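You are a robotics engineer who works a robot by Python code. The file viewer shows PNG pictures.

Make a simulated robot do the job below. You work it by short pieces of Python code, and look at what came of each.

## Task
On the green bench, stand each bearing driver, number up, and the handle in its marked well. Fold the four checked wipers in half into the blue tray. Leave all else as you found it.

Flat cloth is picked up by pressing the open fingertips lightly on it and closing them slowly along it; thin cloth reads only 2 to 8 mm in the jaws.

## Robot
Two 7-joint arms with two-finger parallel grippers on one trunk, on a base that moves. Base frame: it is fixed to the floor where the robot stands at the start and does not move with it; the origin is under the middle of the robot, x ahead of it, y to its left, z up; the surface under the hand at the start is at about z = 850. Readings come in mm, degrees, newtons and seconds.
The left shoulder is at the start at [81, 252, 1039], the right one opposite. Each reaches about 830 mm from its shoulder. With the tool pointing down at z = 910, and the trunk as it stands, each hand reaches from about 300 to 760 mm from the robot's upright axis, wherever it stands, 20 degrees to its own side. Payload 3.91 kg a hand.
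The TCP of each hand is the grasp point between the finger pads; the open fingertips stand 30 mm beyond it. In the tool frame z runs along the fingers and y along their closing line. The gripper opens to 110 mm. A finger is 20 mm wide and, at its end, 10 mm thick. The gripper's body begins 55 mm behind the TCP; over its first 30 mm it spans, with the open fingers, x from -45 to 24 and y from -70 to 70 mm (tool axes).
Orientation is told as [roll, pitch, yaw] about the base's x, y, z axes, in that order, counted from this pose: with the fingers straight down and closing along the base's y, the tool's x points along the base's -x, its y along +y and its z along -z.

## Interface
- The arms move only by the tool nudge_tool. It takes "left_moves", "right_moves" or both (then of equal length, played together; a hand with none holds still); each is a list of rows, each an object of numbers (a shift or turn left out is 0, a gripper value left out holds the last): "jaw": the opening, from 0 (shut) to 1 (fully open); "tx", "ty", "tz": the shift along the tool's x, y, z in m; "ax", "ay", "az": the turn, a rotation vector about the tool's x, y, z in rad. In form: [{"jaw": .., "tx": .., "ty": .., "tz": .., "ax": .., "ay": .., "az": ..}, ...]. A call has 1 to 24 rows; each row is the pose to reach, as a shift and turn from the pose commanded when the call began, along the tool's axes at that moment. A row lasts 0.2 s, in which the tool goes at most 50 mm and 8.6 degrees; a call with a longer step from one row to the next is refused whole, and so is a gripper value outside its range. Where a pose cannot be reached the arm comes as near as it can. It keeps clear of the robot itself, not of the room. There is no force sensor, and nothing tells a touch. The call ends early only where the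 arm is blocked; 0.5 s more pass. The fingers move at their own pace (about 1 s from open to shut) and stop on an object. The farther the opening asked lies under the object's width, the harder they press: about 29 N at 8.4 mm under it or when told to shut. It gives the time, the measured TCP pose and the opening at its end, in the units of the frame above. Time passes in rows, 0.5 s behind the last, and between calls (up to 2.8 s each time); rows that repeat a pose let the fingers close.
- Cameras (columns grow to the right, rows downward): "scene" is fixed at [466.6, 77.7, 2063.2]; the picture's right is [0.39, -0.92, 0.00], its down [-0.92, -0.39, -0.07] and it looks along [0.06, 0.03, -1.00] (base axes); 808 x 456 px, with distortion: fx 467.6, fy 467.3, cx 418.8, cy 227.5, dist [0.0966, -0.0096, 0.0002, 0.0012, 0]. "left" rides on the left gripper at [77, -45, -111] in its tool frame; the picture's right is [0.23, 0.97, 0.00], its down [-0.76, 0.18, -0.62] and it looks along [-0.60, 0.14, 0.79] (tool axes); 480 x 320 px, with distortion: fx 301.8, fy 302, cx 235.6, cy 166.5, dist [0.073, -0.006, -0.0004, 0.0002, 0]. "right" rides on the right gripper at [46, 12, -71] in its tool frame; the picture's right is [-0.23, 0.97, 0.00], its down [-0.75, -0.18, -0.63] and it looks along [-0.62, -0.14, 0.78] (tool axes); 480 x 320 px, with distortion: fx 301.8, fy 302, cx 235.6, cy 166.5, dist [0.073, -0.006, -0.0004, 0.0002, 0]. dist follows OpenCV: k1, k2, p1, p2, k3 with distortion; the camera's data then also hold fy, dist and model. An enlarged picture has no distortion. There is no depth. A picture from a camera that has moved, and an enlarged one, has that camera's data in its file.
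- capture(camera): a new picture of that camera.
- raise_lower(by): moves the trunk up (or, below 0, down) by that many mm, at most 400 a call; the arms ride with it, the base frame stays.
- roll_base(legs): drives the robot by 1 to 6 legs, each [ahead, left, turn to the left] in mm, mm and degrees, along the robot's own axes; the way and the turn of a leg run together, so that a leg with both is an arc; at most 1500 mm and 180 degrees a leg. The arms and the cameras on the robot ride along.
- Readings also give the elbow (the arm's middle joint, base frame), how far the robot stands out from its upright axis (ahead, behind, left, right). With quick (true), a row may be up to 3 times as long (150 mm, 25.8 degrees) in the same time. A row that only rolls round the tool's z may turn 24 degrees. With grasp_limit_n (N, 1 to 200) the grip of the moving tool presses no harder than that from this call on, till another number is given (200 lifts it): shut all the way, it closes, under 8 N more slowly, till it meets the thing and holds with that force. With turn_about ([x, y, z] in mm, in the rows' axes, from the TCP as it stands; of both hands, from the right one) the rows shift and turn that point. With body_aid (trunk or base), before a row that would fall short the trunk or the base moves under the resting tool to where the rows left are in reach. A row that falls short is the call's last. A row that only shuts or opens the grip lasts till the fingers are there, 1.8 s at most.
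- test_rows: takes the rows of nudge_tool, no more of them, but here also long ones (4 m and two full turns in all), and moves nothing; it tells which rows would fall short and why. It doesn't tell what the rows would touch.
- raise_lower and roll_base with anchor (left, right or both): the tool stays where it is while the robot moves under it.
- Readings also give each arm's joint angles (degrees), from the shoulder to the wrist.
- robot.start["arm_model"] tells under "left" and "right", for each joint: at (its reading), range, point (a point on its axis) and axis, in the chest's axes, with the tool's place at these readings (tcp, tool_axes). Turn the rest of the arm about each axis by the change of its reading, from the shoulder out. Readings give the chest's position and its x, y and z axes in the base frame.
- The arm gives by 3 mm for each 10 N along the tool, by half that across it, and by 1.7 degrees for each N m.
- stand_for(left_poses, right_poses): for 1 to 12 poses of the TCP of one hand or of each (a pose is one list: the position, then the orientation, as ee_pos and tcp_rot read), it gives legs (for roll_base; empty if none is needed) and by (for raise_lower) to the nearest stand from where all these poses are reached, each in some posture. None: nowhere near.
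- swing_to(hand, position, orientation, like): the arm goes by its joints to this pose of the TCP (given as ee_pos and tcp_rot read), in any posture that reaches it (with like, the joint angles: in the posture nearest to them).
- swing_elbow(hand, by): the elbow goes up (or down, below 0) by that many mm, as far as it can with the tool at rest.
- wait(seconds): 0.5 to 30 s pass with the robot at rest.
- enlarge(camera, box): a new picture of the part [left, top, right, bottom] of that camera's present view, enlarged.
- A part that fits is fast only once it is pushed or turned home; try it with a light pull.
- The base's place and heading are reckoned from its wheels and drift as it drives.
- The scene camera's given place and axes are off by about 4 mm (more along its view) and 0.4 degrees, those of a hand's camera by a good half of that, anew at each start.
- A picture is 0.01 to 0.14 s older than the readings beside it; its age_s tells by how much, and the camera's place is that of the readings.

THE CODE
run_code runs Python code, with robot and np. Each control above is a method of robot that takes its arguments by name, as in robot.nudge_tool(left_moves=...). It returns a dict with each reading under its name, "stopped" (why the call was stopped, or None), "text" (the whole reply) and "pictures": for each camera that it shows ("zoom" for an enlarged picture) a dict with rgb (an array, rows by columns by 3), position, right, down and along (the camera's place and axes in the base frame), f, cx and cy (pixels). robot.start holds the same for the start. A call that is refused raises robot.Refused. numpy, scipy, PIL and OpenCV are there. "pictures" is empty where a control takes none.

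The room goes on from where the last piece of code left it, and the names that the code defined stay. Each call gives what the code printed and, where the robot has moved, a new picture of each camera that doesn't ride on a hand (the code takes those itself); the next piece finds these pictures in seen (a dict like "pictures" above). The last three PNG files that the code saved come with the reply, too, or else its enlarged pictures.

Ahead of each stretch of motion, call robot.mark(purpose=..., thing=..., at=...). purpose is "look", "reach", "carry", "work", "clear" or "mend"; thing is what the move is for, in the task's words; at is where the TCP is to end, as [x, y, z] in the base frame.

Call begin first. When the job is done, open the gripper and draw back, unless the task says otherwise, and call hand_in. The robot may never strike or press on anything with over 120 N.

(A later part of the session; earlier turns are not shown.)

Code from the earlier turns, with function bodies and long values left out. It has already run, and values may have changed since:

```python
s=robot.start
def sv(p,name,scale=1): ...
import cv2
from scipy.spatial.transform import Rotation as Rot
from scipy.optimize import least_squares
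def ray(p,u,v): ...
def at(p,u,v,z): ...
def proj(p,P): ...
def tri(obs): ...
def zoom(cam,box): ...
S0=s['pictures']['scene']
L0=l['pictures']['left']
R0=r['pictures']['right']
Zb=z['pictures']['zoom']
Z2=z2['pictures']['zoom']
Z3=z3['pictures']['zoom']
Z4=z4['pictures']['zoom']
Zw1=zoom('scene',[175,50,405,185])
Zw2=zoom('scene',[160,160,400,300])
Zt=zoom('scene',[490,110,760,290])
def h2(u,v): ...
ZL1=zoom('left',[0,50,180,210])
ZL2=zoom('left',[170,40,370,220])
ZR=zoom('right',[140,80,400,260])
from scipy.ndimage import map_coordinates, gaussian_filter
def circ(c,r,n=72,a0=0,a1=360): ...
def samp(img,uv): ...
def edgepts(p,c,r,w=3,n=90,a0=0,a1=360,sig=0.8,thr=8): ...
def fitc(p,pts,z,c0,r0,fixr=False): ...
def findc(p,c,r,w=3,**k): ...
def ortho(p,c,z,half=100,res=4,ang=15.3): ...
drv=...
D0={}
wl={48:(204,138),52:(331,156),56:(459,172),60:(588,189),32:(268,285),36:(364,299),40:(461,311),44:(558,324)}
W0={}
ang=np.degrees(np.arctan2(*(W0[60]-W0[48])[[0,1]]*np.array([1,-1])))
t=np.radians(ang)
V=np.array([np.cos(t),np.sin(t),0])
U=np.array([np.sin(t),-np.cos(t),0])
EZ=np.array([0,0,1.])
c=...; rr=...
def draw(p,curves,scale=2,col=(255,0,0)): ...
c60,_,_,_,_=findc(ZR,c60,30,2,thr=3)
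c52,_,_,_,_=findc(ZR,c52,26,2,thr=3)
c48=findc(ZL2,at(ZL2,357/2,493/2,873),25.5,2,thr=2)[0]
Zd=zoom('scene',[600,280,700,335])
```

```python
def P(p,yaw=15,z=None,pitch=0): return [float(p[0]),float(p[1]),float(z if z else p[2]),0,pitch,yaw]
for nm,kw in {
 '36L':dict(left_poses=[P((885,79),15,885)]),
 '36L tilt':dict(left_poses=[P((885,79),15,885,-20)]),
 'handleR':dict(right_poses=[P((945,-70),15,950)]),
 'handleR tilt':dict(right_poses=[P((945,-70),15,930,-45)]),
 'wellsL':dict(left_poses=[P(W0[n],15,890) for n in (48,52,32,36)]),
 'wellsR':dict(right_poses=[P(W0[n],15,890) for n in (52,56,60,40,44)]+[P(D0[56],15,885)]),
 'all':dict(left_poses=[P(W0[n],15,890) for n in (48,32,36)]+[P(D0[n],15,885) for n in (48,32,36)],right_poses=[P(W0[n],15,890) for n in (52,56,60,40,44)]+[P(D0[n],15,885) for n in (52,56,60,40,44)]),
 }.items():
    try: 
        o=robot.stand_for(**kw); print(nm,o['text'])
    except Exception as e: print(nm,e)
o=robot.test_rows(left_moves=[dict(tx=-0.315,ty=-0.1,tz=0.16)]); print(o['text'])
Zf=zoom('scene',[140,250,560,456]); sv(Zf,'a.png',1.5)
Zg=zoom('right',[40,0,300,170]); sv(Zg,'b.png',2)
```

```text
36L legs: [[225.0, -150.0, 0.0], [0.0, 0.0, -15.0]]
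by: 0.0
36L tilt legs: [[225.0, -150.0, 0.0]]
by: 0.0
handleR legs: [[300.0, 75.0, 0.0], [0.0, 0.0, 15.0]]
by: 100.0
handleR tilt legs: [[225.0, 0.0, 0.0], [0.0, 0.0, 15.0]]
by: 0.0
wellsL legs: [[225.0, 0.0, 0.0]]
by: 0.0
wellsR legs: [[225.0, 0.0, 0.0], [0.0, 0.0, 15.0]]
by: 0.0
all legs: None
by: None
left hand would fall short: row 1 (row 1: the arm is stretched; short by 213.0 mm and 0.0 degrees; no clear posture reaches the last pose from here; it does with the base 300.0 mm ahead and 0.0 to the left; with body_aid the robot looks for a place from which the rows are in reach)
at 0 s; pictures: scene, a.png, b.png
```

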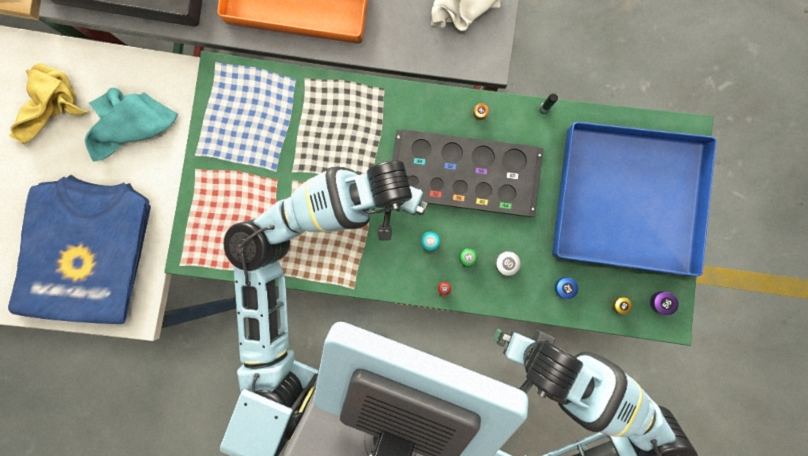

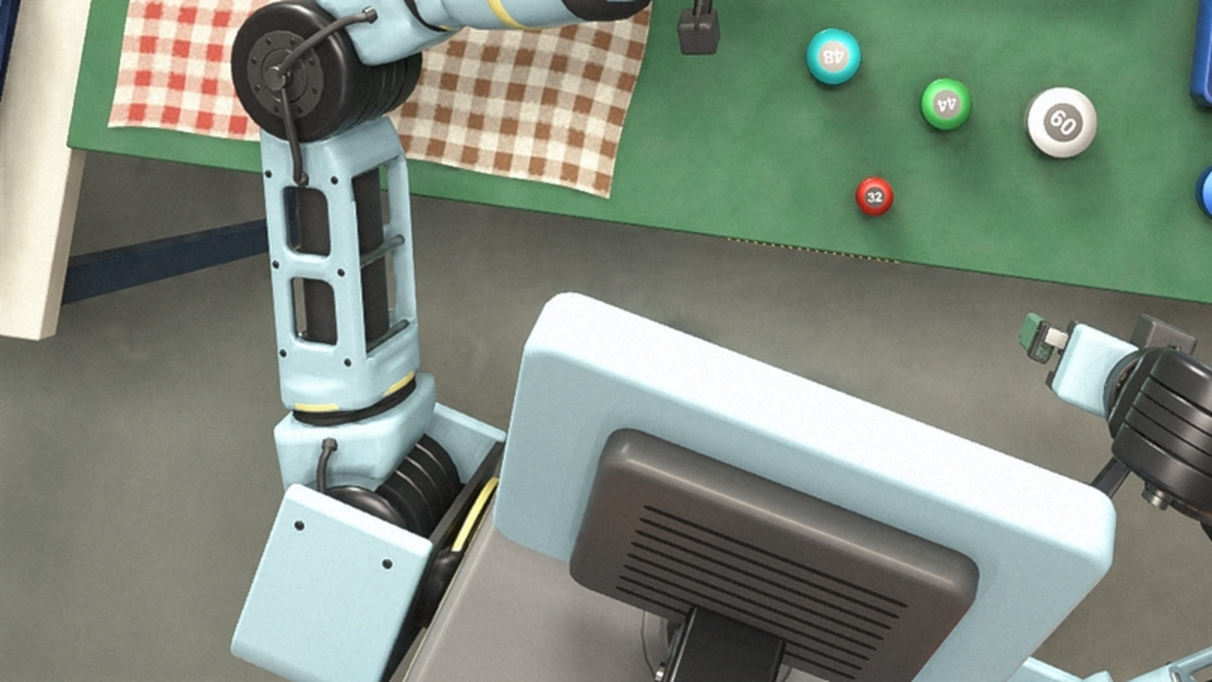

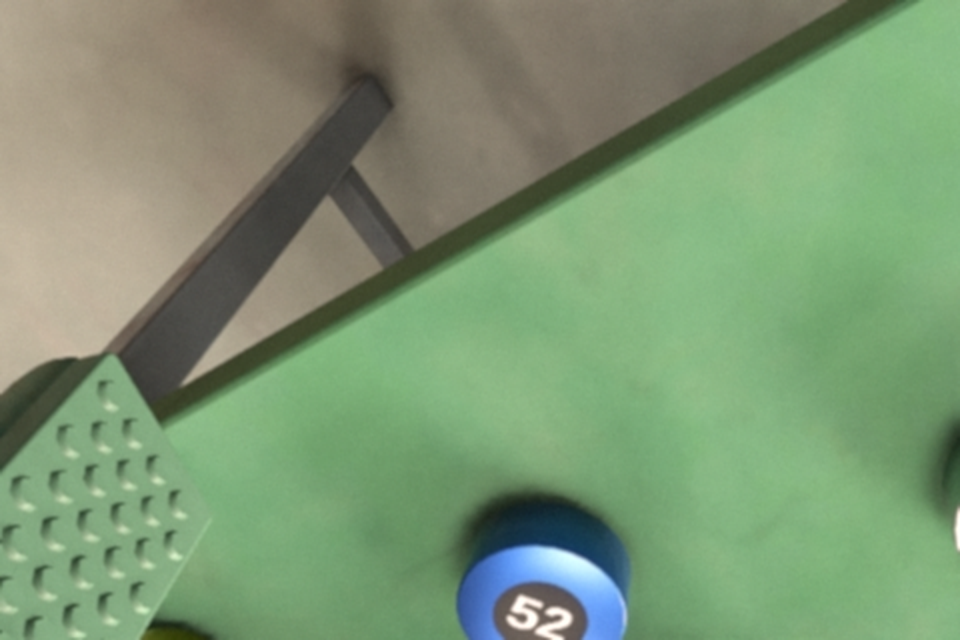

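```python
def uv(p): return np.array([np.dot(p[:2],U[:2]),np.dot(p[:2],V[:2])])
def xy(u,v,z=0): return u*U+v*V+z*EZ
W0['H']=np.array([648.86,171.23,863.]); 
print('leg foot',at(Zg,370/2,90/2,0),uv(at(Zg,370/2,90/2,0)))
# handle
print('handle base',at(Z4,559,250,840),'top',[at(Z4,611,185,z) for z in (940,950,960)])
print('bench edge v',uv(at(Zw2,56/1.5,544/1.5,845)),uv(at(S0,691,344,845)),uv(at(Zt,931/1.5,37/1.5,845)))
H0=np.array([945,-66,950.])
def ok(hand,ub,vb,p,z,yaw=0,pitch=0,roll=0):
    q=uv(p); pose=[float(q[1]-vb),float(ub-q[0]),float(z),roll,pitch,yaw]
    o=robot.stand_for(**{hand+'_poses':[pose]})
    return o.get('legs')==[] and not o.get('by')
for ub,vb in [(130,135),(130,110),(170,135),(100,210)]:
    print(ub,vb)
    for hand in('left','right'):
        print(' ',hand,'drv',[n for n in D0 if ok(hand,ub,vb,D0[n],888)],'wells',[n for n in W0 if ok(hand,ub,vb,W0[n],900)],'H',ok(hand,ub,vb,H0,950))
```

```text
leg foot [ 539.85 -570.81    0.  ] [692.6  370.91]
handle base [963.28 -72.69 840.  ] top [array([954.4 , -69.44, 940.  ]), array([950.06, -68.13, 950.  ]), array([945.71, -66.82, 960.  ])]
bench edge v [-586.42  356.09] [743.08 356.71] [743.91 935.76]
130 135
  left drv [48, 44, 32] wells [32, 36, 'H'] H False
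  right drv [48, 44, 60, 32, 40, 56] wells [40, 44] H False
130 110
  left drv [48, 44, 32] wells [32, 'H'] H False
  right drv [48, 44, 60, 32, 52, 40, 56] wells [40, 44] H False
170 135
  left drv [48, 44, 32] wells [32, 36, 'H'] H False
  right drv [48, 44, 60, 32, 40, 56] wells [40, 44] H False
100 210
  left drv [48, 44] wells [48, 32, 36, 40, 'H'] H False
  right drv [48, 44, 40, 56] wells [56, 60, 32, 36, 40, 44, 'H'] H False
at 0 s; pictures: scene
```

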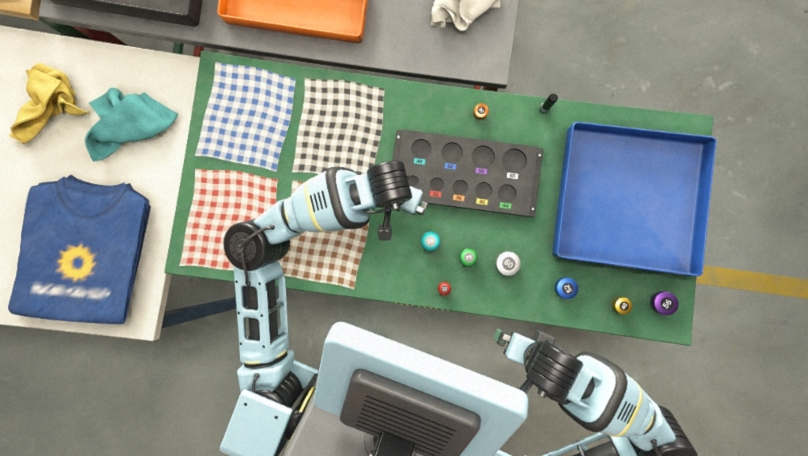

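```python
RD=np.diag([-1.,1,-1])
def Rm(rpy): return Rot.from_euler('xyz',rpy,degrees=True).as_matrix()@RD
def rpy(R): return Rot.from_matrix(R@RD).as_euler('xyz',degrees=True)
ST=dict(s)
def pose(h): return np.array(ST[h+'_ee_pos'],float),Rm(ST[h+'_tcp_rot'])
def row(p0,R0,p,R,jaw=None):
    d=R0.T@(np.array(p,float)-p0)/1000; a=Rot.from_matrix(R0.T@R).as_rotvec()
    o=dict(tx=float(d[0]),ty=float(d[1]),tz=float(d[2]),ax=float(a[0]),ay=float(a[1]),az=float(a[2]))
    if jaw is not None: o['jaw']=float(np.clip(jaw,0,1))
    return o
def tst(h,poses):
    p0,R0=pose(h)
    return robot.test_rows(**{h+'_moves':[row(p0,R0,p,R) for p,R in poses]})['text']
for x in (620,660,700,720,740):
    print(x,tst('left',[((x,252,900),Rm([0,0,0]))])[:200])
for x,y in ((250,0),(200,0),(250,-250),(200,-250),(300,-250),(280,-100),(230,-120)):
    print(x,y,tst('right',[((x,y,888),Rm([0,0,0]))])[:250])
AM=s['arm_model']
def fk(h,q):
    m=AM[h]; T=np.eye(4); pts=[]
    for i in range(7):
        a=np.array(m['axis'][i]);a=a/np.linalg.norm(a);pt=np.array(m['point'][i]);R=Rot.from_rotvec(a*np.radians(q[i]-m['at'][i])).as_matrix()
        pts.append(T[:3,:3]@pt+T[:3,3])
        M=np.eye(4);M[:3,:3]=R;M[:3,3]=pt-R@pt;T=T@M
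    return T[:3,:3]@np.array(m['tcp'])+T[:3,3],T[:3,:3]@np.array(m['tool_axes']).T,pts
def fkw(h,q,st=None):
    st=st or ST; C=np.array(st['chest axes']).T; c=np.array(st['chest position']); p,R,pts=fk(h,q)
    return c+C@p,C@R,[c+C@x for x in pts]
for h in('left','right'):
    p,R,pts=fkw(h,s[h+'_joint angles']);print(p,rpy(R));print(np.array(pts))
```

```text
620 every row is in reach
660 every row is in reach
700 every row is in reach
720 every row is in reach
740 left hand would fall short: row 1 (row 1: joint 7 at its end (1 is at the shoulder); short by 25.0 mm and 1.0 degrees; no clear posture reaches the last pose from here; it does with the base 100.0 mm 
250 0 right hand would fall short: row 1 (row 1: the arm would meet the robot's body; short by 160.0 mm and 0.0 degrees; the last pose is in reach with the trunk moved by 50.0 mm; with body_aid the robot looks for a place from which the rows are in reach)
200 0 right hand would fall short: row 1 (row 1: the arm would meet the robot's body; short by 197.0 mm and 0.0 degrees; the last pose is in reach with the trunk moved by 150.0 mm; with body_aid the robot looks for a place from which the rows are in reach)
250 -250 right hand would fall short: row 1 (row 1: joint 4 at its end (1 is at the shoulder); short by 98.0 mm and 0.0 degrees; the last pose is in reach with the trunk moved by -200.0 mm; with body_aid the robot looks for a place from which the rows are in 
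200 -250 right hand would fall short: row 1 (row 1: joint 4 at its end (1 is at the shoulder); short by 138.0 mm and 0.0 degrees; the last pose is in reach with the trunk moved by -300.0 mm; with body_aid the robot looks for a place from which the rows are in
300 -250 right hand would fall short: row 1 (row 1: joint 4 at its end (1 is at the shoulder); short by 51.0 mm and 0.0 degrees; the last pose is in reach with the trunk moved by -150.0 mm; with body_aid the robot looks for a place from which the rows are in 
280 -100 every row is in reach
230 -120 right hand would fall short: row 1 (row 1: the arm would meet the robot's body; short by 143.0 mm and 0.0 degrees; the last pose is in reach with the trunk moved by 200.0 mm; with body_aid the robot looks for a place from which the rows are in reach)
[ 569.47  180.24 1044.41] [ 0.05 -0.47 -0.33]
[[  80.56  181.9  1038.73]
 [  80.56  251.9  1038.73]
 [ 164.9   301.05 1059.61]
 [ 374.12  390.36 1118.28]
 [ 451.56  336.05 1158.39]
 [ 567.86  179.99 1234.39]
 [ 568.36  180.08 1179.45]]
[ 386.86 -192.05 1071.32] [-0.09  0.52 -0.06]
[[  80.56 -182.1  1038.73]
 [  80.56 -252.1  1038.73]
 [ 151.06 -320.16 1057.6 ]
 [ 330.18 -459.23 1118.88]
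 [ 366.29 -379.86 1173.21]
 [ 388.63 -191.78 1261.34]
 [ 388.14 -191.84 1206.34]]
at 0 s; pictures: scene
```

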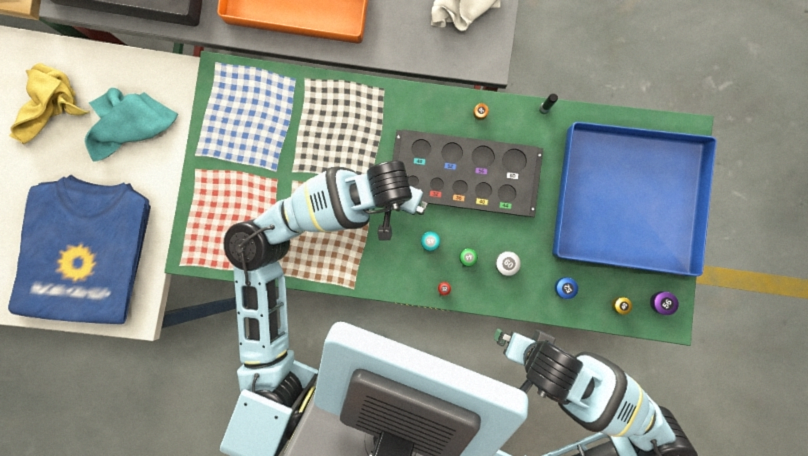

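```python
def loc(p,z,ub=35,vb=125):
    q=uv(np.array(p)); return np.array([q[1]-vb,ub-q[0],z])
def Rt(yaw,tilt=0): # yaw about z, then tilt about the closing axis (fingers point away from the camera side)
    return Rm([0,0,yaw])@Rot.from_rotvec([0,-np.radians(tilt),0]).as_matrix()
print(Rt(0,20)[:,2])
for h,n,yaw in [('left',48,30),('left',32,30),('left',48,45),('right',44,-30),('right',60,-30),('right',52,-30),('right',40,-30),('right',56,-30)]:
    R=Rt(yaw)
    print(h,n,yaw,loc(D0[n],0),loc(W0[n],0),tst(h,[(loc(D0[n],950),R),(loc(D0[n],885),R),(loc(D0[n],940),R),(loc(W0[n],940),R),(loc(W0[n],895),R),(loc(W0[n],950),R)])[:220])
for yaw,tilt in [(0,20),(-10,20),(-15,20),(-15,25),(0,15)]:
    R=Rt(yaw,tilt);n=36
    print(yaw,tilt,tst('right',[(loc(W0[n],950),R),(loc(D0[n],940),R),(loc(D0[n],885),R),(loc(D0[n],940),R),(loc(W0[n],940),R),(loc(W0[n],895),R),(loc(W0[n],950),R)])[:220])
for yaw,tilt in [(-15,30),(-20,35),(-20,45)]:
    R=Rt(yaw,tilt);H0=np.array([950,-68,950.])
    print(yaw,tilt,tst('right',[(loc(W0[36],1000),R),(loc(H0,990),R),(loc(H0,940),R),(loc(H0,1000),R),(loc(W0['H'],1000),R),(loc(W0['H'],950),R)])[:220])
```

```text
[ 0.34  0.   -0.94]
left 48 30 [397.77 -35.38   0.  ] [632.69  19.61   0.  ] every row is in reach
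left 32 30 [282.66 -86.32   0.  ] [545.92 -32.63   0.  ] left hand would fall short: row 1 (row 1: the arm would meet the robot's body; short by 13.0 mm and 1.0 degrees; another posture of the arm reaches the last pose; with body_aid the robot looks for a place from which the 
left 48 45 [397.77 -35.38   0.  ] [632.69  19.61   0.  ] every row is in reach
right 44 -30 [ 369.86 -137.75    0.  ] [ 545.85 -214.38    0.  ] every row is in reach
right 60 -30 [ 367.56 -238.61    0.  ] [ 632.69 -222.74    0.  ] every row is in reach
right 52 -30 [ 325.88 -391.08    0.  ] [632.72 -61.04   0.  ] every row is in reach
right 40 -30 [ 302.18 -530.      0.  ] [ 545.9  -153.73    0.  ] every row is in reach
right 56 -30 [ 322.74 -630.06    0.  ] [ 632.67 -141.86    0.  ] every row is in reach
0 20 every row is in reach
-10 20 every row is in reach
-15 20 every row is in reach
-15 25 every row is in reach
0 15 every row is in reach
-15 30 every row is in reach
-20 35 every row is in reach
-20 45 every row is in reach
at 0 s; pictures: scene
```

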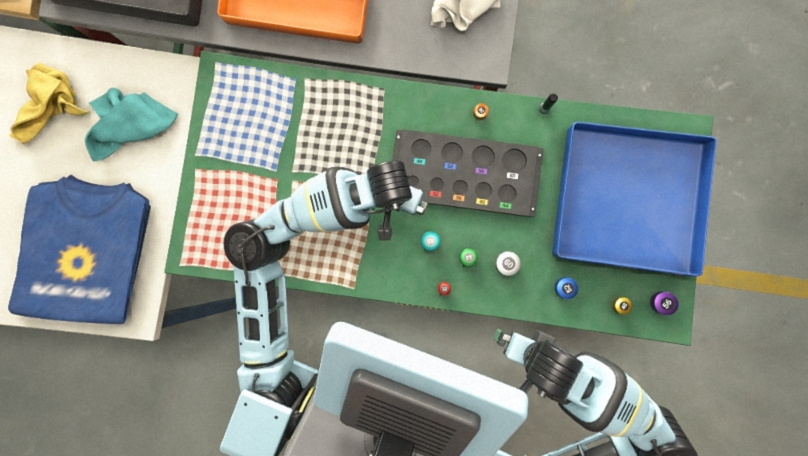

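```python
from scipy.spatial.transform import Slerp
JAW={'left':110.,'right':110.}
CMD={h:pose(h) for h in('left','right')}
def upd(o,show=True):
    for k,v in o.items():
        if k not in('pictures','text'): ST[k]=v
    if o.get('stopped'): print('STOPPED',o['stopped'])
    return o
def status(h): print('t',ST['t'],h,ST[h+'_ee_pos'],ST[h+'_tcp_rot'],'w',ST[h+'_gripper_width'],'q',ST[h+'_joint angles'],'chest',ST['chest position'])
def dense(pts,rad=30,n=400):
    pts=[np.array(p,float) for p in pts]; out=[pts[0]]
    for i in range(1,len(pts)-1):
        a,b,c=pts[i-1],pts[i],pts[i+1]; la,lc=np.linalg.norm(a-b),np.linalg.norm(c-b)
        if la<1e-6 or lc<1e-6: continue
        r_=rad[i-1] if not np.isscalar(rad) else rad
        ra=min(r_,la*(0.5 if i>1 else 0.95)); rc=min(r_,lc*(0.5 if i<len(pts)-2 else 0.95))
        A=b+(a-b)/la*ra;C=b+(c-b)/lc*rc
        for t in np.linspace(0,1,20): out.append((1-t)**2*A+2*t*(1-t)*b+t*t*C)
    out.append(pts[-1]); out=np.array(out); d=np.r_[0,np.cumsum(np.linalg.norm(np.diff(out,axis=0),axis=1)+1e-9)]
    ss=np.linspace(0,d[-1],n); return np.stack([np.interp(ss,d,out[:,k]) for k in range(3)],1)
def ramp(s,a,b):
    x=np.clip((s-a)/(b-a),0,1); return 0.5*x+0.5*x*x*(3-2*x)
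def plan(h,pts,R=None,jaw=None,rad=30,rspan=(0,1),jspan=(0,1),start=None):
    p0,R0=start or pose(h); Pd=dense([p0]+list(pts),rad); sN=np.linspace(0,1,len(Pd))
    R=R0 if R is None else R
    Rs=Slerp([0,1],Rot.from_matrix([R0,R]))(ramp(sN,*rspan))
    J=np.full(len(Pd),JAW[h]) if jaw is None else JAW[h]+(jaw-JAW[h])*ramp(sN,*jspan)
    return dict(P=Pd,R=Rs,J=J,start=(p0,R0),setjaw=jaw is not None)
def timing(cost,acc=0.4,dec=0.3,nmin=1):
    L=cost[-1]
    for N in range(nmin,200):
        k=np.arange(N); v=np.minimum(1,np.minimum(acc*(k+0.8),dec*(N-k-0.4)))
        if v.sum()>=L: break
    return np.cumsum(v)/v.sum()*L
def run(plans,step=45,astep=8,acc=0.4,dec=0.3,nmin=1,test=True,dry=False,hold=0,**kw):
    cs=[]
    for pl in plans.values():
        dp=np.linalg.norm(np.diff(pl['P'],axis=0),axis=1)/step; da=np.degrees((pl['R'][:-1].inv()*pl['R'][1:]).magnitude())/astep
        cs.append(np.maximum(dp,da))
    cost=np.r_[0,np.cumsum(np.max(cs,axis=0)+1e-9)]
    idx=np.interp(timing(cost,acc,dec,nmin),cost,np.arange(len(cost))); idx=np.r_[idx,[idx[-1]]*hold]
    seq={}
    for h,pl in plans.items():
        n=np.arange(len(pl['P'])); sl=Slerp(n,pl['R'])
        seq[h]=[(np.array([np.interp(i,n,pl['P'][:,k]) for k in range(3)]),sl(min(i,n[-1])).as_matrix(),np.interp(i,n,pl['J']) if pl['setjaw'] else None) for i in idx]
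    return play(seq,{h:pl['start'] for h,pl in plans.items()},test,dry,**kw)
def play(seq,base,test=True,dry=False,**kw):
    N=len(next(iter(seq.values()))); base=dict(base); o=None
    nch=-(-N//24); sz=-(-N//nch)
    for c0 in range(0,N,sz):
        mv={h+'_moves':[row(*base[h],p,R,None if j is None else j/110) for p,R,j in q[c0:c0+sz]] for h,q in seq.items()}
        if test or dry:
            tx=robot.test_rows(**mv)['text']
            if dry: print(N,'rows:',tx)
            elif 'every row is in reach' not in tx: print('NOT MOVED:',tx); raise RuntimeError(tx)
        if dry: continue
        o=upd(robot.nudge_tool(**mv,**kw))
        for h,q in seq.items():
            p,R,j=q[c0:c0+sz][-1]; base[h]=(p,R); CMD[h]=(p,R)
            if j is not None: JAW[h]=j
        if o.get('stopped'): print(o['text']); raise RuntimeError('stopped')
    return o
def go(h,pts,R=None,jaw=None,rad=30,rspan=(0,1),jspan=(0,1),start=None,**kw):
    o=run({h:plan(h,pts,R,jaw,rad,rspan,jspan,start)},**kw)
    if o: status(h)
    return o
def grip(h,w,**kw):
    o=upd(robot.nudge_tool(**{h+'_moves':[dict(jaw=w/110)]},**kw)); JAW[h]=w; status(h); return o
def cap(h): return robot.capture(camera=h)['pictures'][h]
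def mk(purpose,thing,p): robot.mark(purpose=purpose,thing=thing,at=[float(round(x,1)) for x in p])
OFFL=np.array([-5.8,4.6,0])
tgt=D0[32]+OFFL; tgt[2]=950
mk('reach','bearing driver 32',[tgt[0],tgt[1],895])
o=go('left',[tgt+[10,15,40],tgt],Rt(30),jaw=60,rad=60)
print(o['text'])
p=cap('left'); sv(p,'a.png',2)
```

```text
t 2.2 left [418.4, -5.2, 949.9] [0.0, -0.2, 29.8] w 60.1 q [141.4, 13.8, -91.1, 105.3, -72.7, 88.6, -59.1] chest [64.0, 0.0, 1049.6]
t: 2.2
left_ee_pos: [418.4, -5.2, 949.9]
left_tcp_rot: [0.0, -0.2, 29.8]
left_gripper_width: 60.1
left_joint angles: [141.4, 13.8, -91.1, 105.3, -72.7, 88.6, -59.1]
left_elbow: [395.7, 302.1, 1139.1]
right_ee_pos: [386.7, -191.6, 1071.4]
right_tcp_rot: [-0.1, 0.6, 0.0]
right_gripper_width: 109.9
right_joint angles: [138.7, 42.9, -64.7, 117.2, -61.0, 115.2, -96.5]
right_elbow: [331.1, -459.1, 1119.0]
left joints allow a turn about the tool's z of: [110.0, -240.0]
trunk travel left (down, up): [-300.0, 214.0]
robot x, y, heading: [-0.3, -1.0, 0.1]
stands out: [480.0, 320.0, 350.0, 530.0]
chest position: [64.0, 0.0, 1049.6]
chest axes: [[0.8327, 0.0, -0.5538], [0.0, 1.0, -0.0001], [0.5538, 0.0001, 0.8327]]
at 2 s; pictures: scene, a.png
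```

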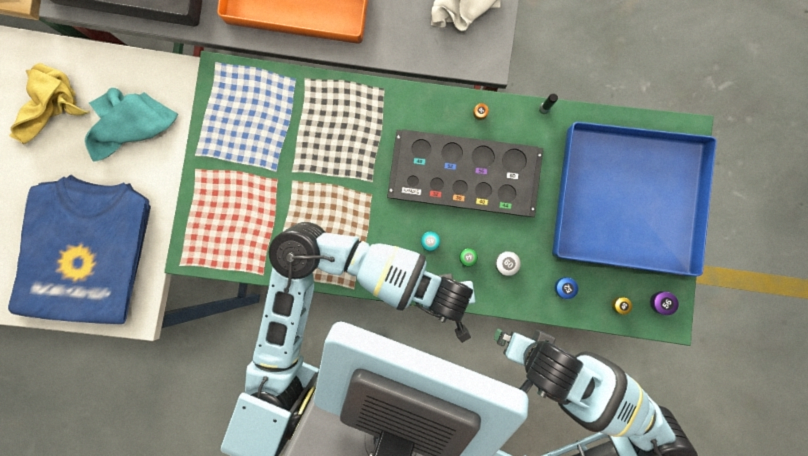

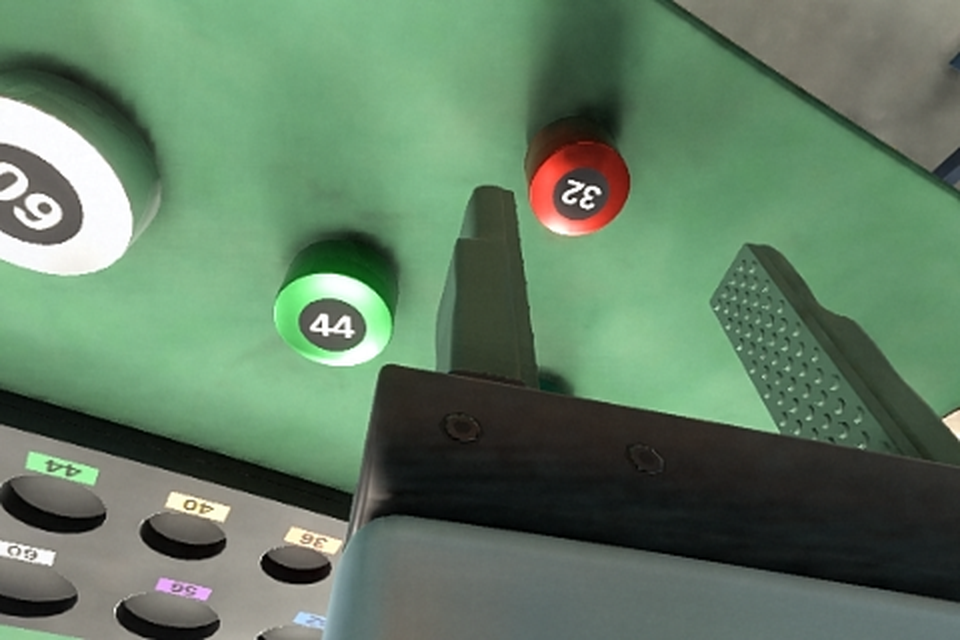

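```python
L1=p; ST1=dict(ST); S1=seen['scene']
Za=zoom('left',[235,40,355,130]); Zc=zoom('left',[120,105,230,195]); Zfi=zoom('left',[220,80,400,200])
def fit3(p,c,r,w=2.5,**k):
    c=np.array(c,float); rr=r
    for it in range(3):
        c2,rr,e,fr,pts=findc(p,c,r,w if it==0 else 1.2,**k)
        o=np.array(p['position']); c=o+(c2-o)*r/rr
    return c,e,fr
c32,e,fr=fit3(L1,at(L1,579/2,188/2,876),16,thr=3);print(c32,e,fr)
c32,e,fr=fit3(Za,c32,16,thr=2);print(c32,e,fr)
c44,e,fr=fit3(Zc,at(L1,333/2,319/2,876),22,thr=2);print(c44,e,fr)
print('dist',np.linalg.norm((c32-c44)[:2]),np.linalg.norm((D0[32]-D0[44])[:2]))
sv(draw(Za,[circ(c32,16),circ(c32-[0,0,24],16)],2),'a.png')
sv(draw(Zc,[circ(c44,22),circ(c44-[0,0,24],22)],2),'b.png')
p0,R0=pose('left')
def tipmodel(p0,R0,w):
    cs=[]
    for sg in(-1,1):
        for x in np.linspace(-10,10,11): cs.append([x,sg*w/2,30])
        for zz in np.linspace(0,30,11): cs.append([10,sg*w/2,zz]);cs.append([-10,sg*w/2,zz])
    return p0+np.array(cs)@R0.T
sv(draw(Zfi,[tipmodel(p0,R0,60.1)],2),'c.png')
```

```text
[419.15  -3.72 877.46] 0.12295914801374597 0.9864864864864865
[418.94  -3.8  878.16] 0.07061080828148647 1.0
[518.29 -30.07 877.45] 0.07392925264700523 1.0
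dist 102.77087662613827 101.23528293967072
at 2 s; pictures: a.png, b.png, c.png
```

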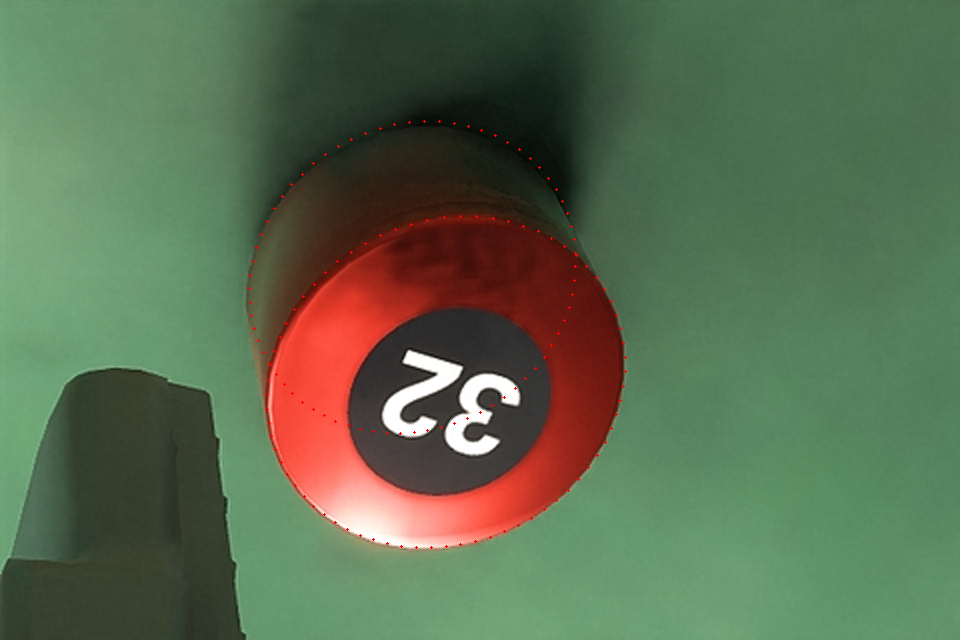

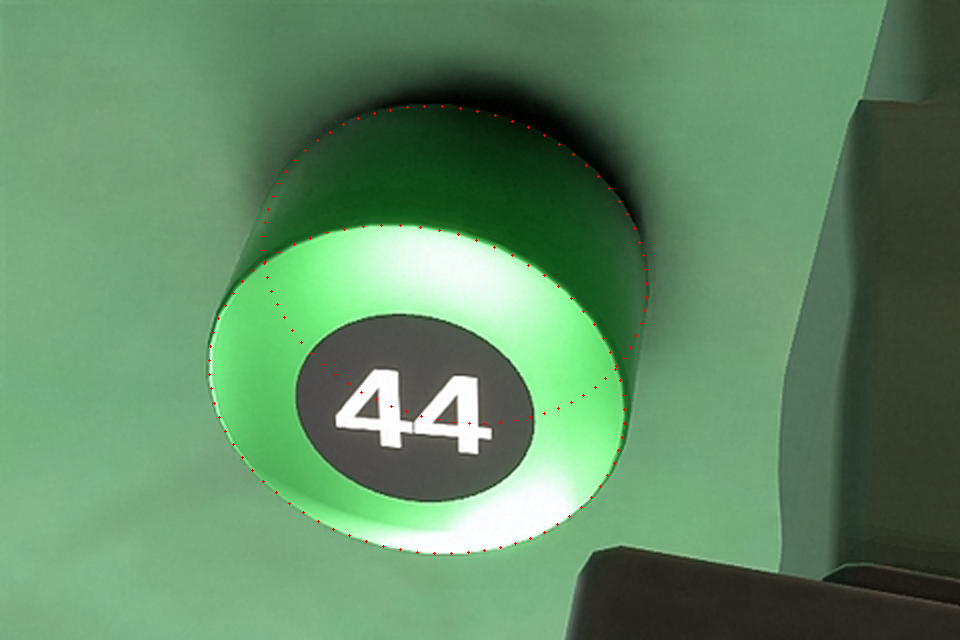

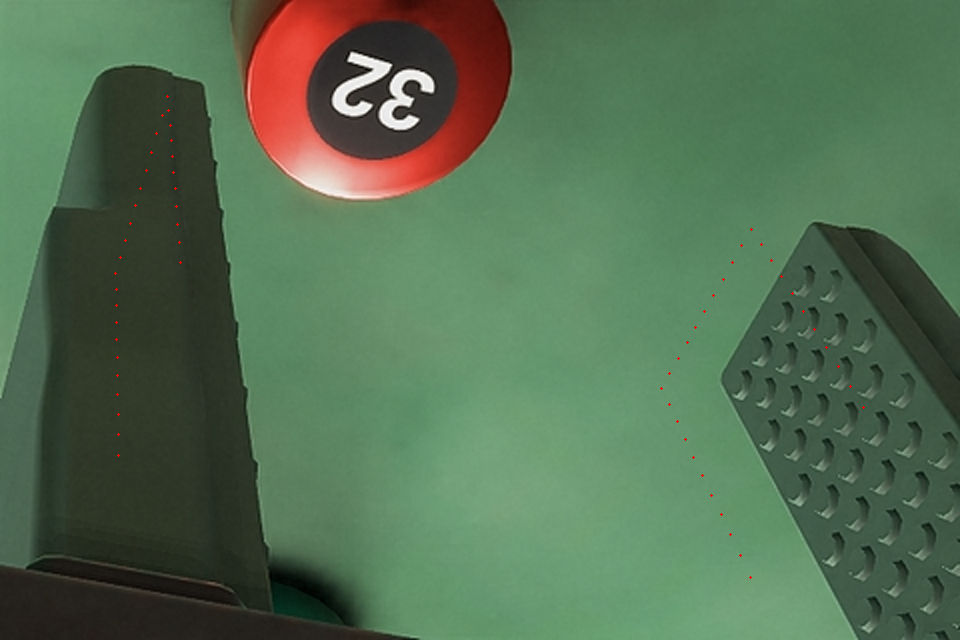

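```python
def h2(u,v,k=2): return (u+0.5)/k-0.5,(v+0.5)/k-0.5
pL0=(np.array(s['left_ee_pos']),Rm(s['left_tcp_rot']))
obs=[(Zfi,pose('left'),60.1,(1,-1),(204,81)),(Zfi,pose('left'),60.1,(1,1),(815,222)),(Zfi,pose('left'),60.1,(-1,1),(721,380)),
     (ZL2,pL0,109.9,(1,-1),(196,168)),(ZL2,pL0,109.9,(-1,1),(878,436)),(ZL2,pL0,109.9,(1,1),(947,335))]
def res(x,obs):
    out=[]
    for p,(p0,R0),w,(sx,sy),px in obs:
        Q=Rot.from_rotvec(np.radians(x[5:8])).as_matrix()@np.array([sx*x[3],sy*(w/2+x[4]),0])+x[:3]+[0,0,30]
        out+=list((proj(p,p0+R0@Q)[0]-h2(*px))/p['f']*160/0.15)
    return np.r_[out,x[5:8]/0.4,(x[3]-10)/1,x[4]/1]
f=least_squares(res,np.array([0,0,0,10,0,0,0,0.]),args=(obs,));print(f.x,f.fun)
```

```text
[ 4.29  2.87 -3.71  9.65  0.56 -0.11  0.12 -0.07] [ 0.23 -0.37  0.41 -0.91  0.41 -0.27 -0.21  0.5   0.04  0.6  -0.86  0.48 -0.28  0.29 -0.17 -0.35  0.56]
at 2 s; pictures: none, as the robot has not moved
```

```python
HE={'left':f.x[:3].copy(),'right':np.zeros(3)}
def fix(p,h,R=None):
    p=dict(p); R=pose(h)[1] if R is None else R
    p['position']=np.array(p['position'])-R@HE[h]; return p
def cap(h): return fix(robot.capture(camera=h)['pictures'][h],h)
def zc(h,box): return fix(zoom(h,[int(round(b)) for b in box]),h)
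def zaround(h,p,Pts,m=12):
    q=proj(p,Pts); b=[max(0,q[:,0].min()-m),max(0,q[:,1].min()-m),min(480,q[:,0].max()+m),min(320,q[:,1].max()+m)]
    return zc(h,b)
c=c32-pose('left')[1]@HE['left']; print(c)
OFFL=np.array([-5.8,4.6,10])-pL0[1]@HE['left']; print(OFFL)
g=np.array([c[0],c[1],c[2]-11.5+30])
mk('reach','bearing driver 32',g)
go('left',[g+[0,0,25],g],Rt(30),jaw=48,rad=20,dec=0.22)
grip('left',22)
w=W0[32]+OFFL; hov=np.array([w[0],w[1],w[2]+12+12.5+30])
mk('carry','bearing driver 32',[w[0],w[1],w[2]+32.5])
go('left',[g+[0,0,50],[hov[0],hov[1],g[2]+52],hov],Rt(30),rad=35)
p=cap('left'); sv(p,'a.png',2)
```

```text
[424.09  -4.15 874.46]
[-1.5   1.72  6.31]
t 4.0 left [424.3, -4.1, 907.9] [1.2, -0.7, 30.4] w 48.2 q [138.1, 13.0, -95.2, 105.2, -76.7, 85.9, -58.7] chest [62.0, 0.3, 1050.4]
t 4.6 left [420.8, 1.0, 908.3] [1.8, -0.6, 30.4] w 25.7 q [138.1, 13.5, -95.3, 105.8, -76.3, 86.4, -58.6] chest [61.2, 1.2, 1050.5]
t 7.0 left [667.9, 106.1, 905.8] [-1.6, 0.8, 30.0] w 21.8 q [131.5, 10.4, -95.7, 49.8, -80.0, 90.6, -110.9] chest [63.8, -0.1, 1049.6]
at 7 s; pictures: scene, a.png
```

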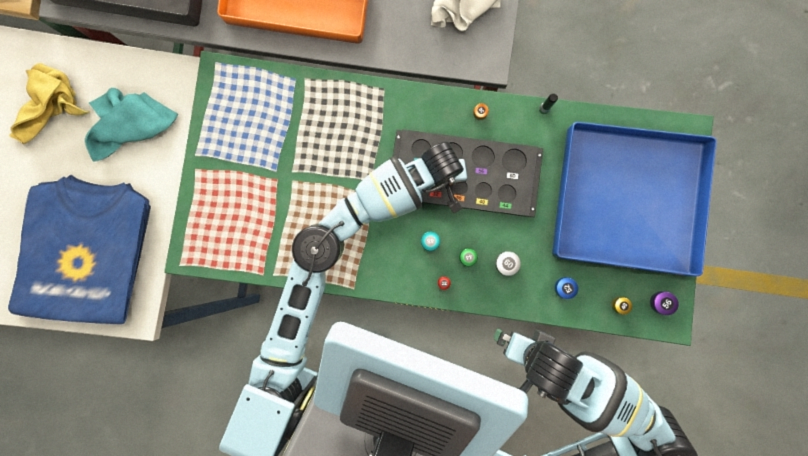

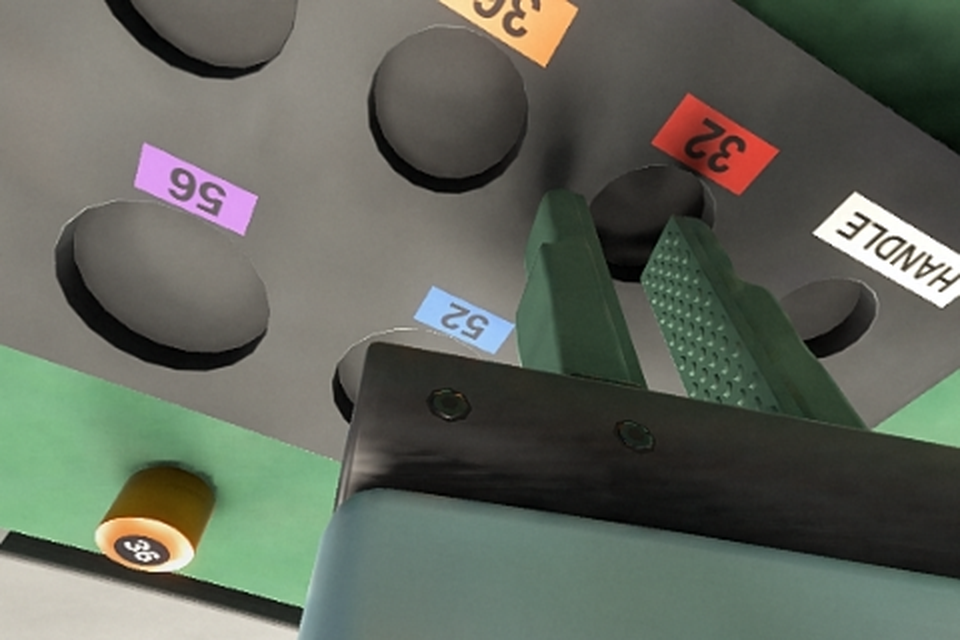

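```python
L2=p; ST2=dict(ST)
Zs=zoom('scene',[410,230,510,305])
c,rr,e,fr,_=findc(Zs,at(S0,444,283.5,870),16,3); print('32 now',c,2*rr,'was',D0[32]); D32new=c
for n in (44,48):
    c,rr,e,fr,_=findc(Zs,D0[n],n/2,2); print(n,c-D0[n])
p0,R0=pose('left')
for n in (32,36,56):
    c,e,fr=fit3(L2,W0[n]+OFFL,n/2+1.5,thr=2); print(n,c,c-W0[n],e,fr)
Zq=zc('left',[230,60,410,180])
sv(draw(Zq,[tipmodel(p0,R0,21.8),circ(W0[32]+OFFL,17.5)],2),'a.png'); sv(Zs,'b.png')
# replay the rows offline
st=(np.array(ST1['left_ee_pos']),Rm(ST1['left_tcp_rot']))
pl=plan('left',[g+[0,0,25],g],Rt(30),jaw=48,rad=20,start=st); print(pl['P'][::50]); print(g, JAW)
for q in ([141.4, 13.8, -91.1, 105.3, -72.7, 88.6, -59.1],[138.1, 13.0, -95.2, 105.2, -76.7, 85.9, -58.7],[138.1, 13.5, -95.3, 105.8, -76.3, 86.4, -58.6]):
    a,b,pts=fkw('left',q,s); print(a,rpy(b),pts[3],pts[5])
```

```text
32 now [437.62  -3.84 870.  ] 32.135597212668316 was [425.21  -9.95 870.  ]
44 [-0.2 -0.   0. ]
48 [-0.08 -0.01  0.  ]
32 [662.21 115.04 864.47] [-2.9   4.02  1.47] 0.19130423757545856 0.95
36 [677.46  55.36 866.34] [-3.52  2.73  3.34] 0.06671067248635687 1.0
56 [773.67  30.54 867.71] [-3.85  2.11  4.71] 0.14951592071763997 0.9850746268656716
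[[418.4   -5.2  949.9 ]
 [419.66  -4.97 942.83]
 [420.91  -4.74 935.76]
 [422.    -4.54 928.66]
 [422.86  -4.38 921.52]
 [423.5   -4.26 914.37]
 [423.9   -4.19 907.19]
 [424.08  -4.16 900.01]]
[424.09  -4.15 892.96] {'left': 22, 'right': 110.0}
[418.6   -5.41 950.24] [-0.05 -0.21 29.79] [ 395.3   302.18 1139.18] [ 417.9    -5.66 1140.23]
[425.58  -4.81 906.73] [ 1.19 -0.58 30.37] [ 401.72  297.67 1118.98] [ 425.88   -9.23 1096.67]
[423.23   0.12 906.04] [ 1.95 -0.49 30.43] [ 401.33  300.56 1118.83] [ 425.07   -6.33 1095.91]
at 7 s; pictures: a.png, b.png
```

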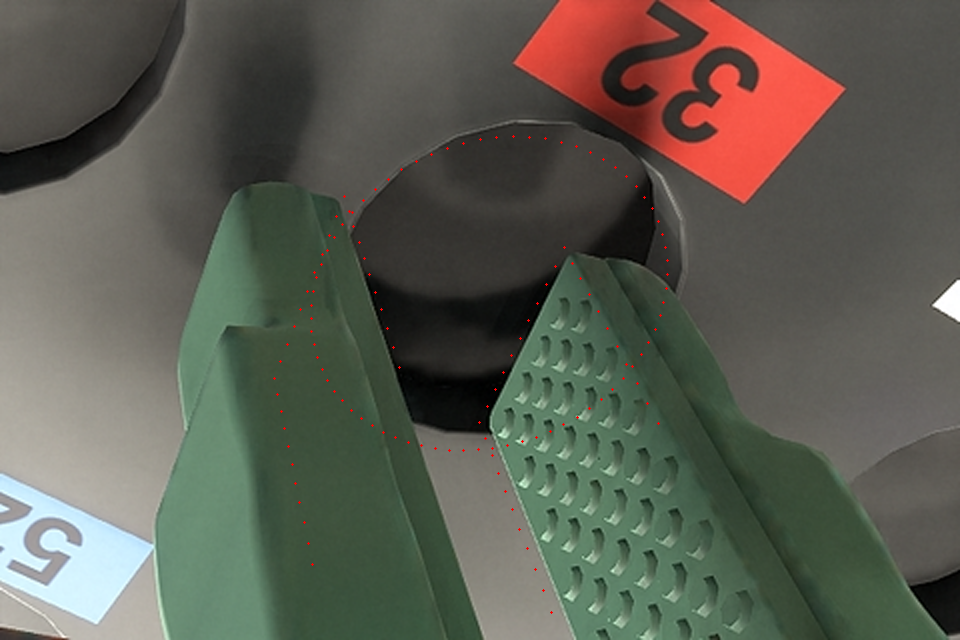

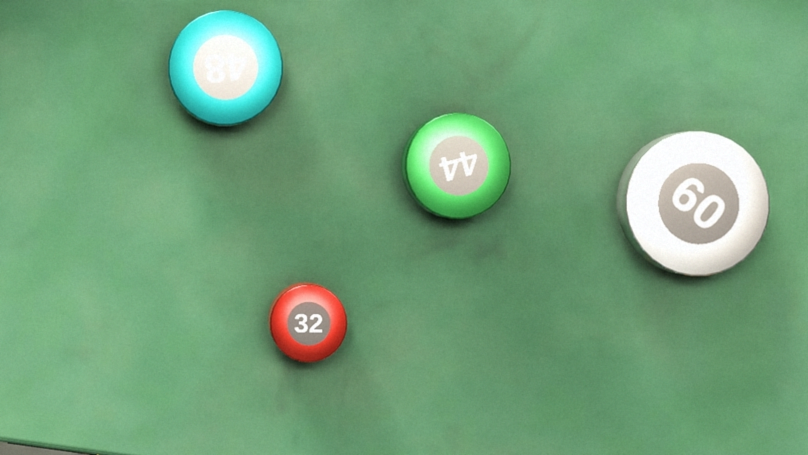

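```python
c=np.array([436.5,1.95,874.5]); 
mk('mend','bearing driver 32',[c[0],c[1],893])
p0,_=pose('left')
go('left',[p0+[0,0,35],[c[0],c[1],945],[c[0],c[1],917]],Rt(30),jaw=72,rad=30,jspan=(0.1,0.7))
p=cap('left'); L3=p
Za=zaround('left',p,circ(c,16),25)
c3,e,fr=fit3(Za,c,16,thr=2);print(c3,e,fr)
p0,R0=pose('left'); print('in tool',R0.T@(c3-p0))
sv(draw(p,[tipmodel(p0,R0,ST['left_gripper_width']),circ(c3,16)],2),'a.png'); sv(draw(Za,[circ(c3,16),circ(c3-[0,0,24],16)],2),'b.png')
```

```text
t 9.6 left [436.1, 3.3, 916.4] [-0.2, -0.2, 29.6] w 72.6 q [138.4, 15.1, -94.3, 104.9, -76.5, 85.9, -61.7] chest [63.8, -0.0, 1049.8]
[436.7    2.31 874.32] 0.06765137532945431 0.9772727272727273
in tool [ 0.11 -1.01 42.09]
at 10 s; pictures: scene, a.png, b.png
```

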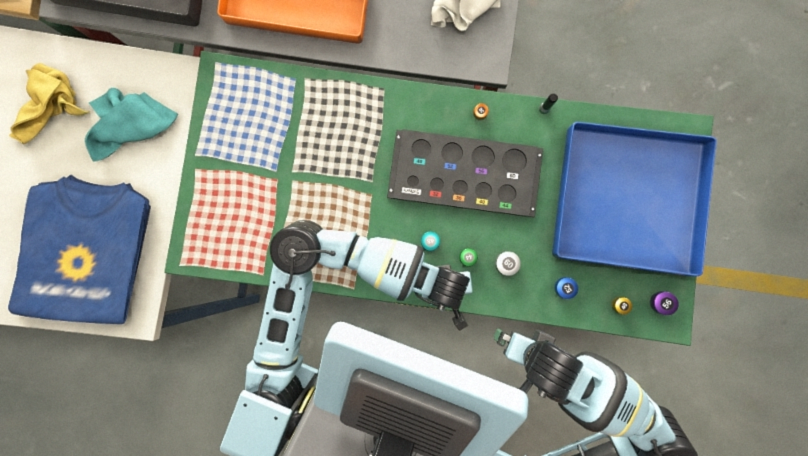

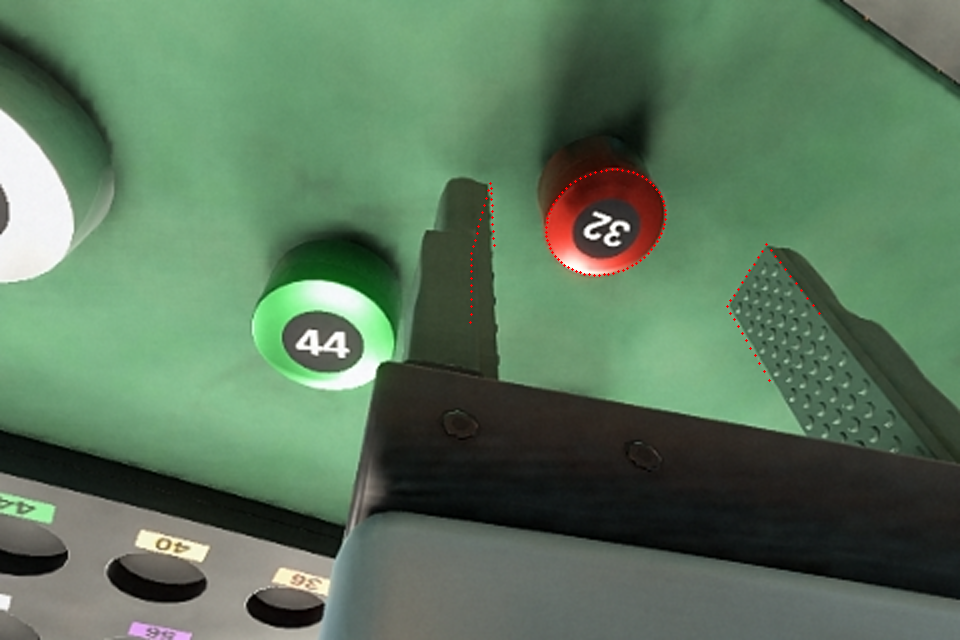

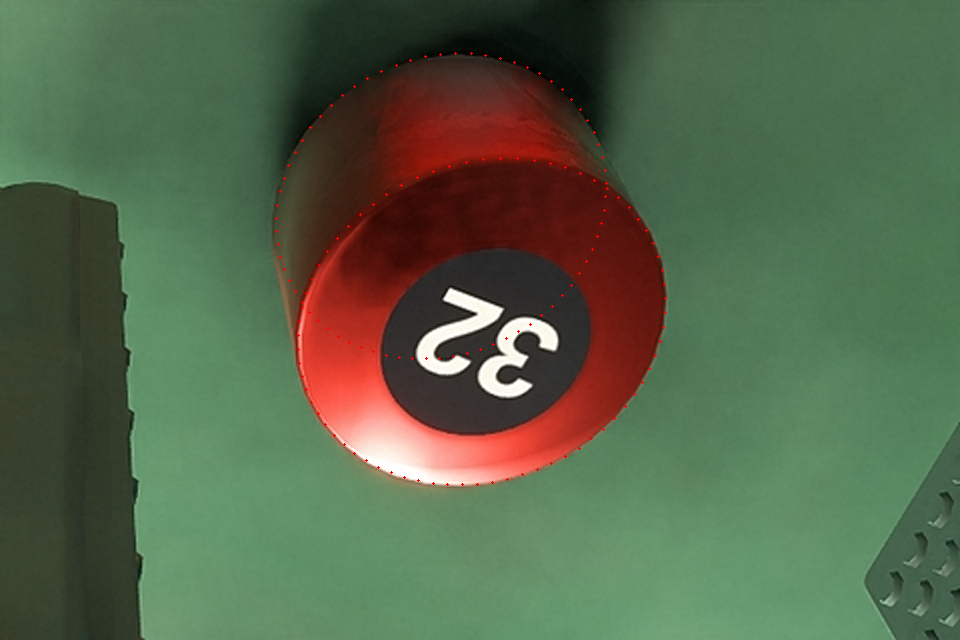

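```python
g=np.array([c3[0],c3[1],c3[2]-11.5+30])
mk('reach','bearing driver 32',g)
o=go('left',[g],Rt(30),nmin=4)
print(o['text'])
p=cap('left'); sv(p,'a.png',2)
if np.linalg.norm(pose('left')[0]-g)<2.5:
    grip('left',22); p=cap('left'); sv(p,'b.png',2)
```

```text
t 10.8 left [436.6, 3.5, 892.5] [-0.1, 0.3, 30.1] w 72.6 q [136.1, 15.1, -95.9, 105.3, -78.8, 84.2, -60.9] chest [63.8, -0.0, 1049.8]
t: 10.8
left_ee_pos: [436.6, 3.5, 892.5]
left_tcp_rot: [-0.1, 0.3, 30.1]
left_gripper_width: 72.6
left_joint angles: [136.1, 15.1, -95.9, 105.3, -78.8, 84.2, -60.9]
left_elbow: [403.3, 310.2, 1107.0]
right_ee_pos: [387.1, -191.7, 1071.6]
right_tcp_rot: [-0.1, 0.6, 0.0]
right_gripper_width: 109.9
right_joint angles: [138.6, 43.0, -64.7, 117.3, -61.1, 115.1, -96.5]
right_elbow: [329.9, -458.9, 1118.9]
left joints allow a turn about the tool's z of: [110.0, -250.0]
trunk travel left (down, up): [-300.0, 214.0]
robot x, y, heading: [-0.3, -1.0, 0.1]
stands out: [490.0, 320.0, 370.0, 530.0]
chest position: [63.8, -0.0, 1049.8]
chest axes: [[0.8328, 0.0, -0.5535], [0.0, 1.0, 0.0], [0.5535, 0.0, 0.8328]]
t 11.7 left [437.0, 2.7, 892.7] [-0.1, 0.3, 30.1] w 30.7 q [136.0, 15.0, -95.8, 105.1, -78.8, 84.2, -61.0] chest [63.8, -0.0, 1049.8]
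at 12 s; pictures: scene, a.png, b.png
```

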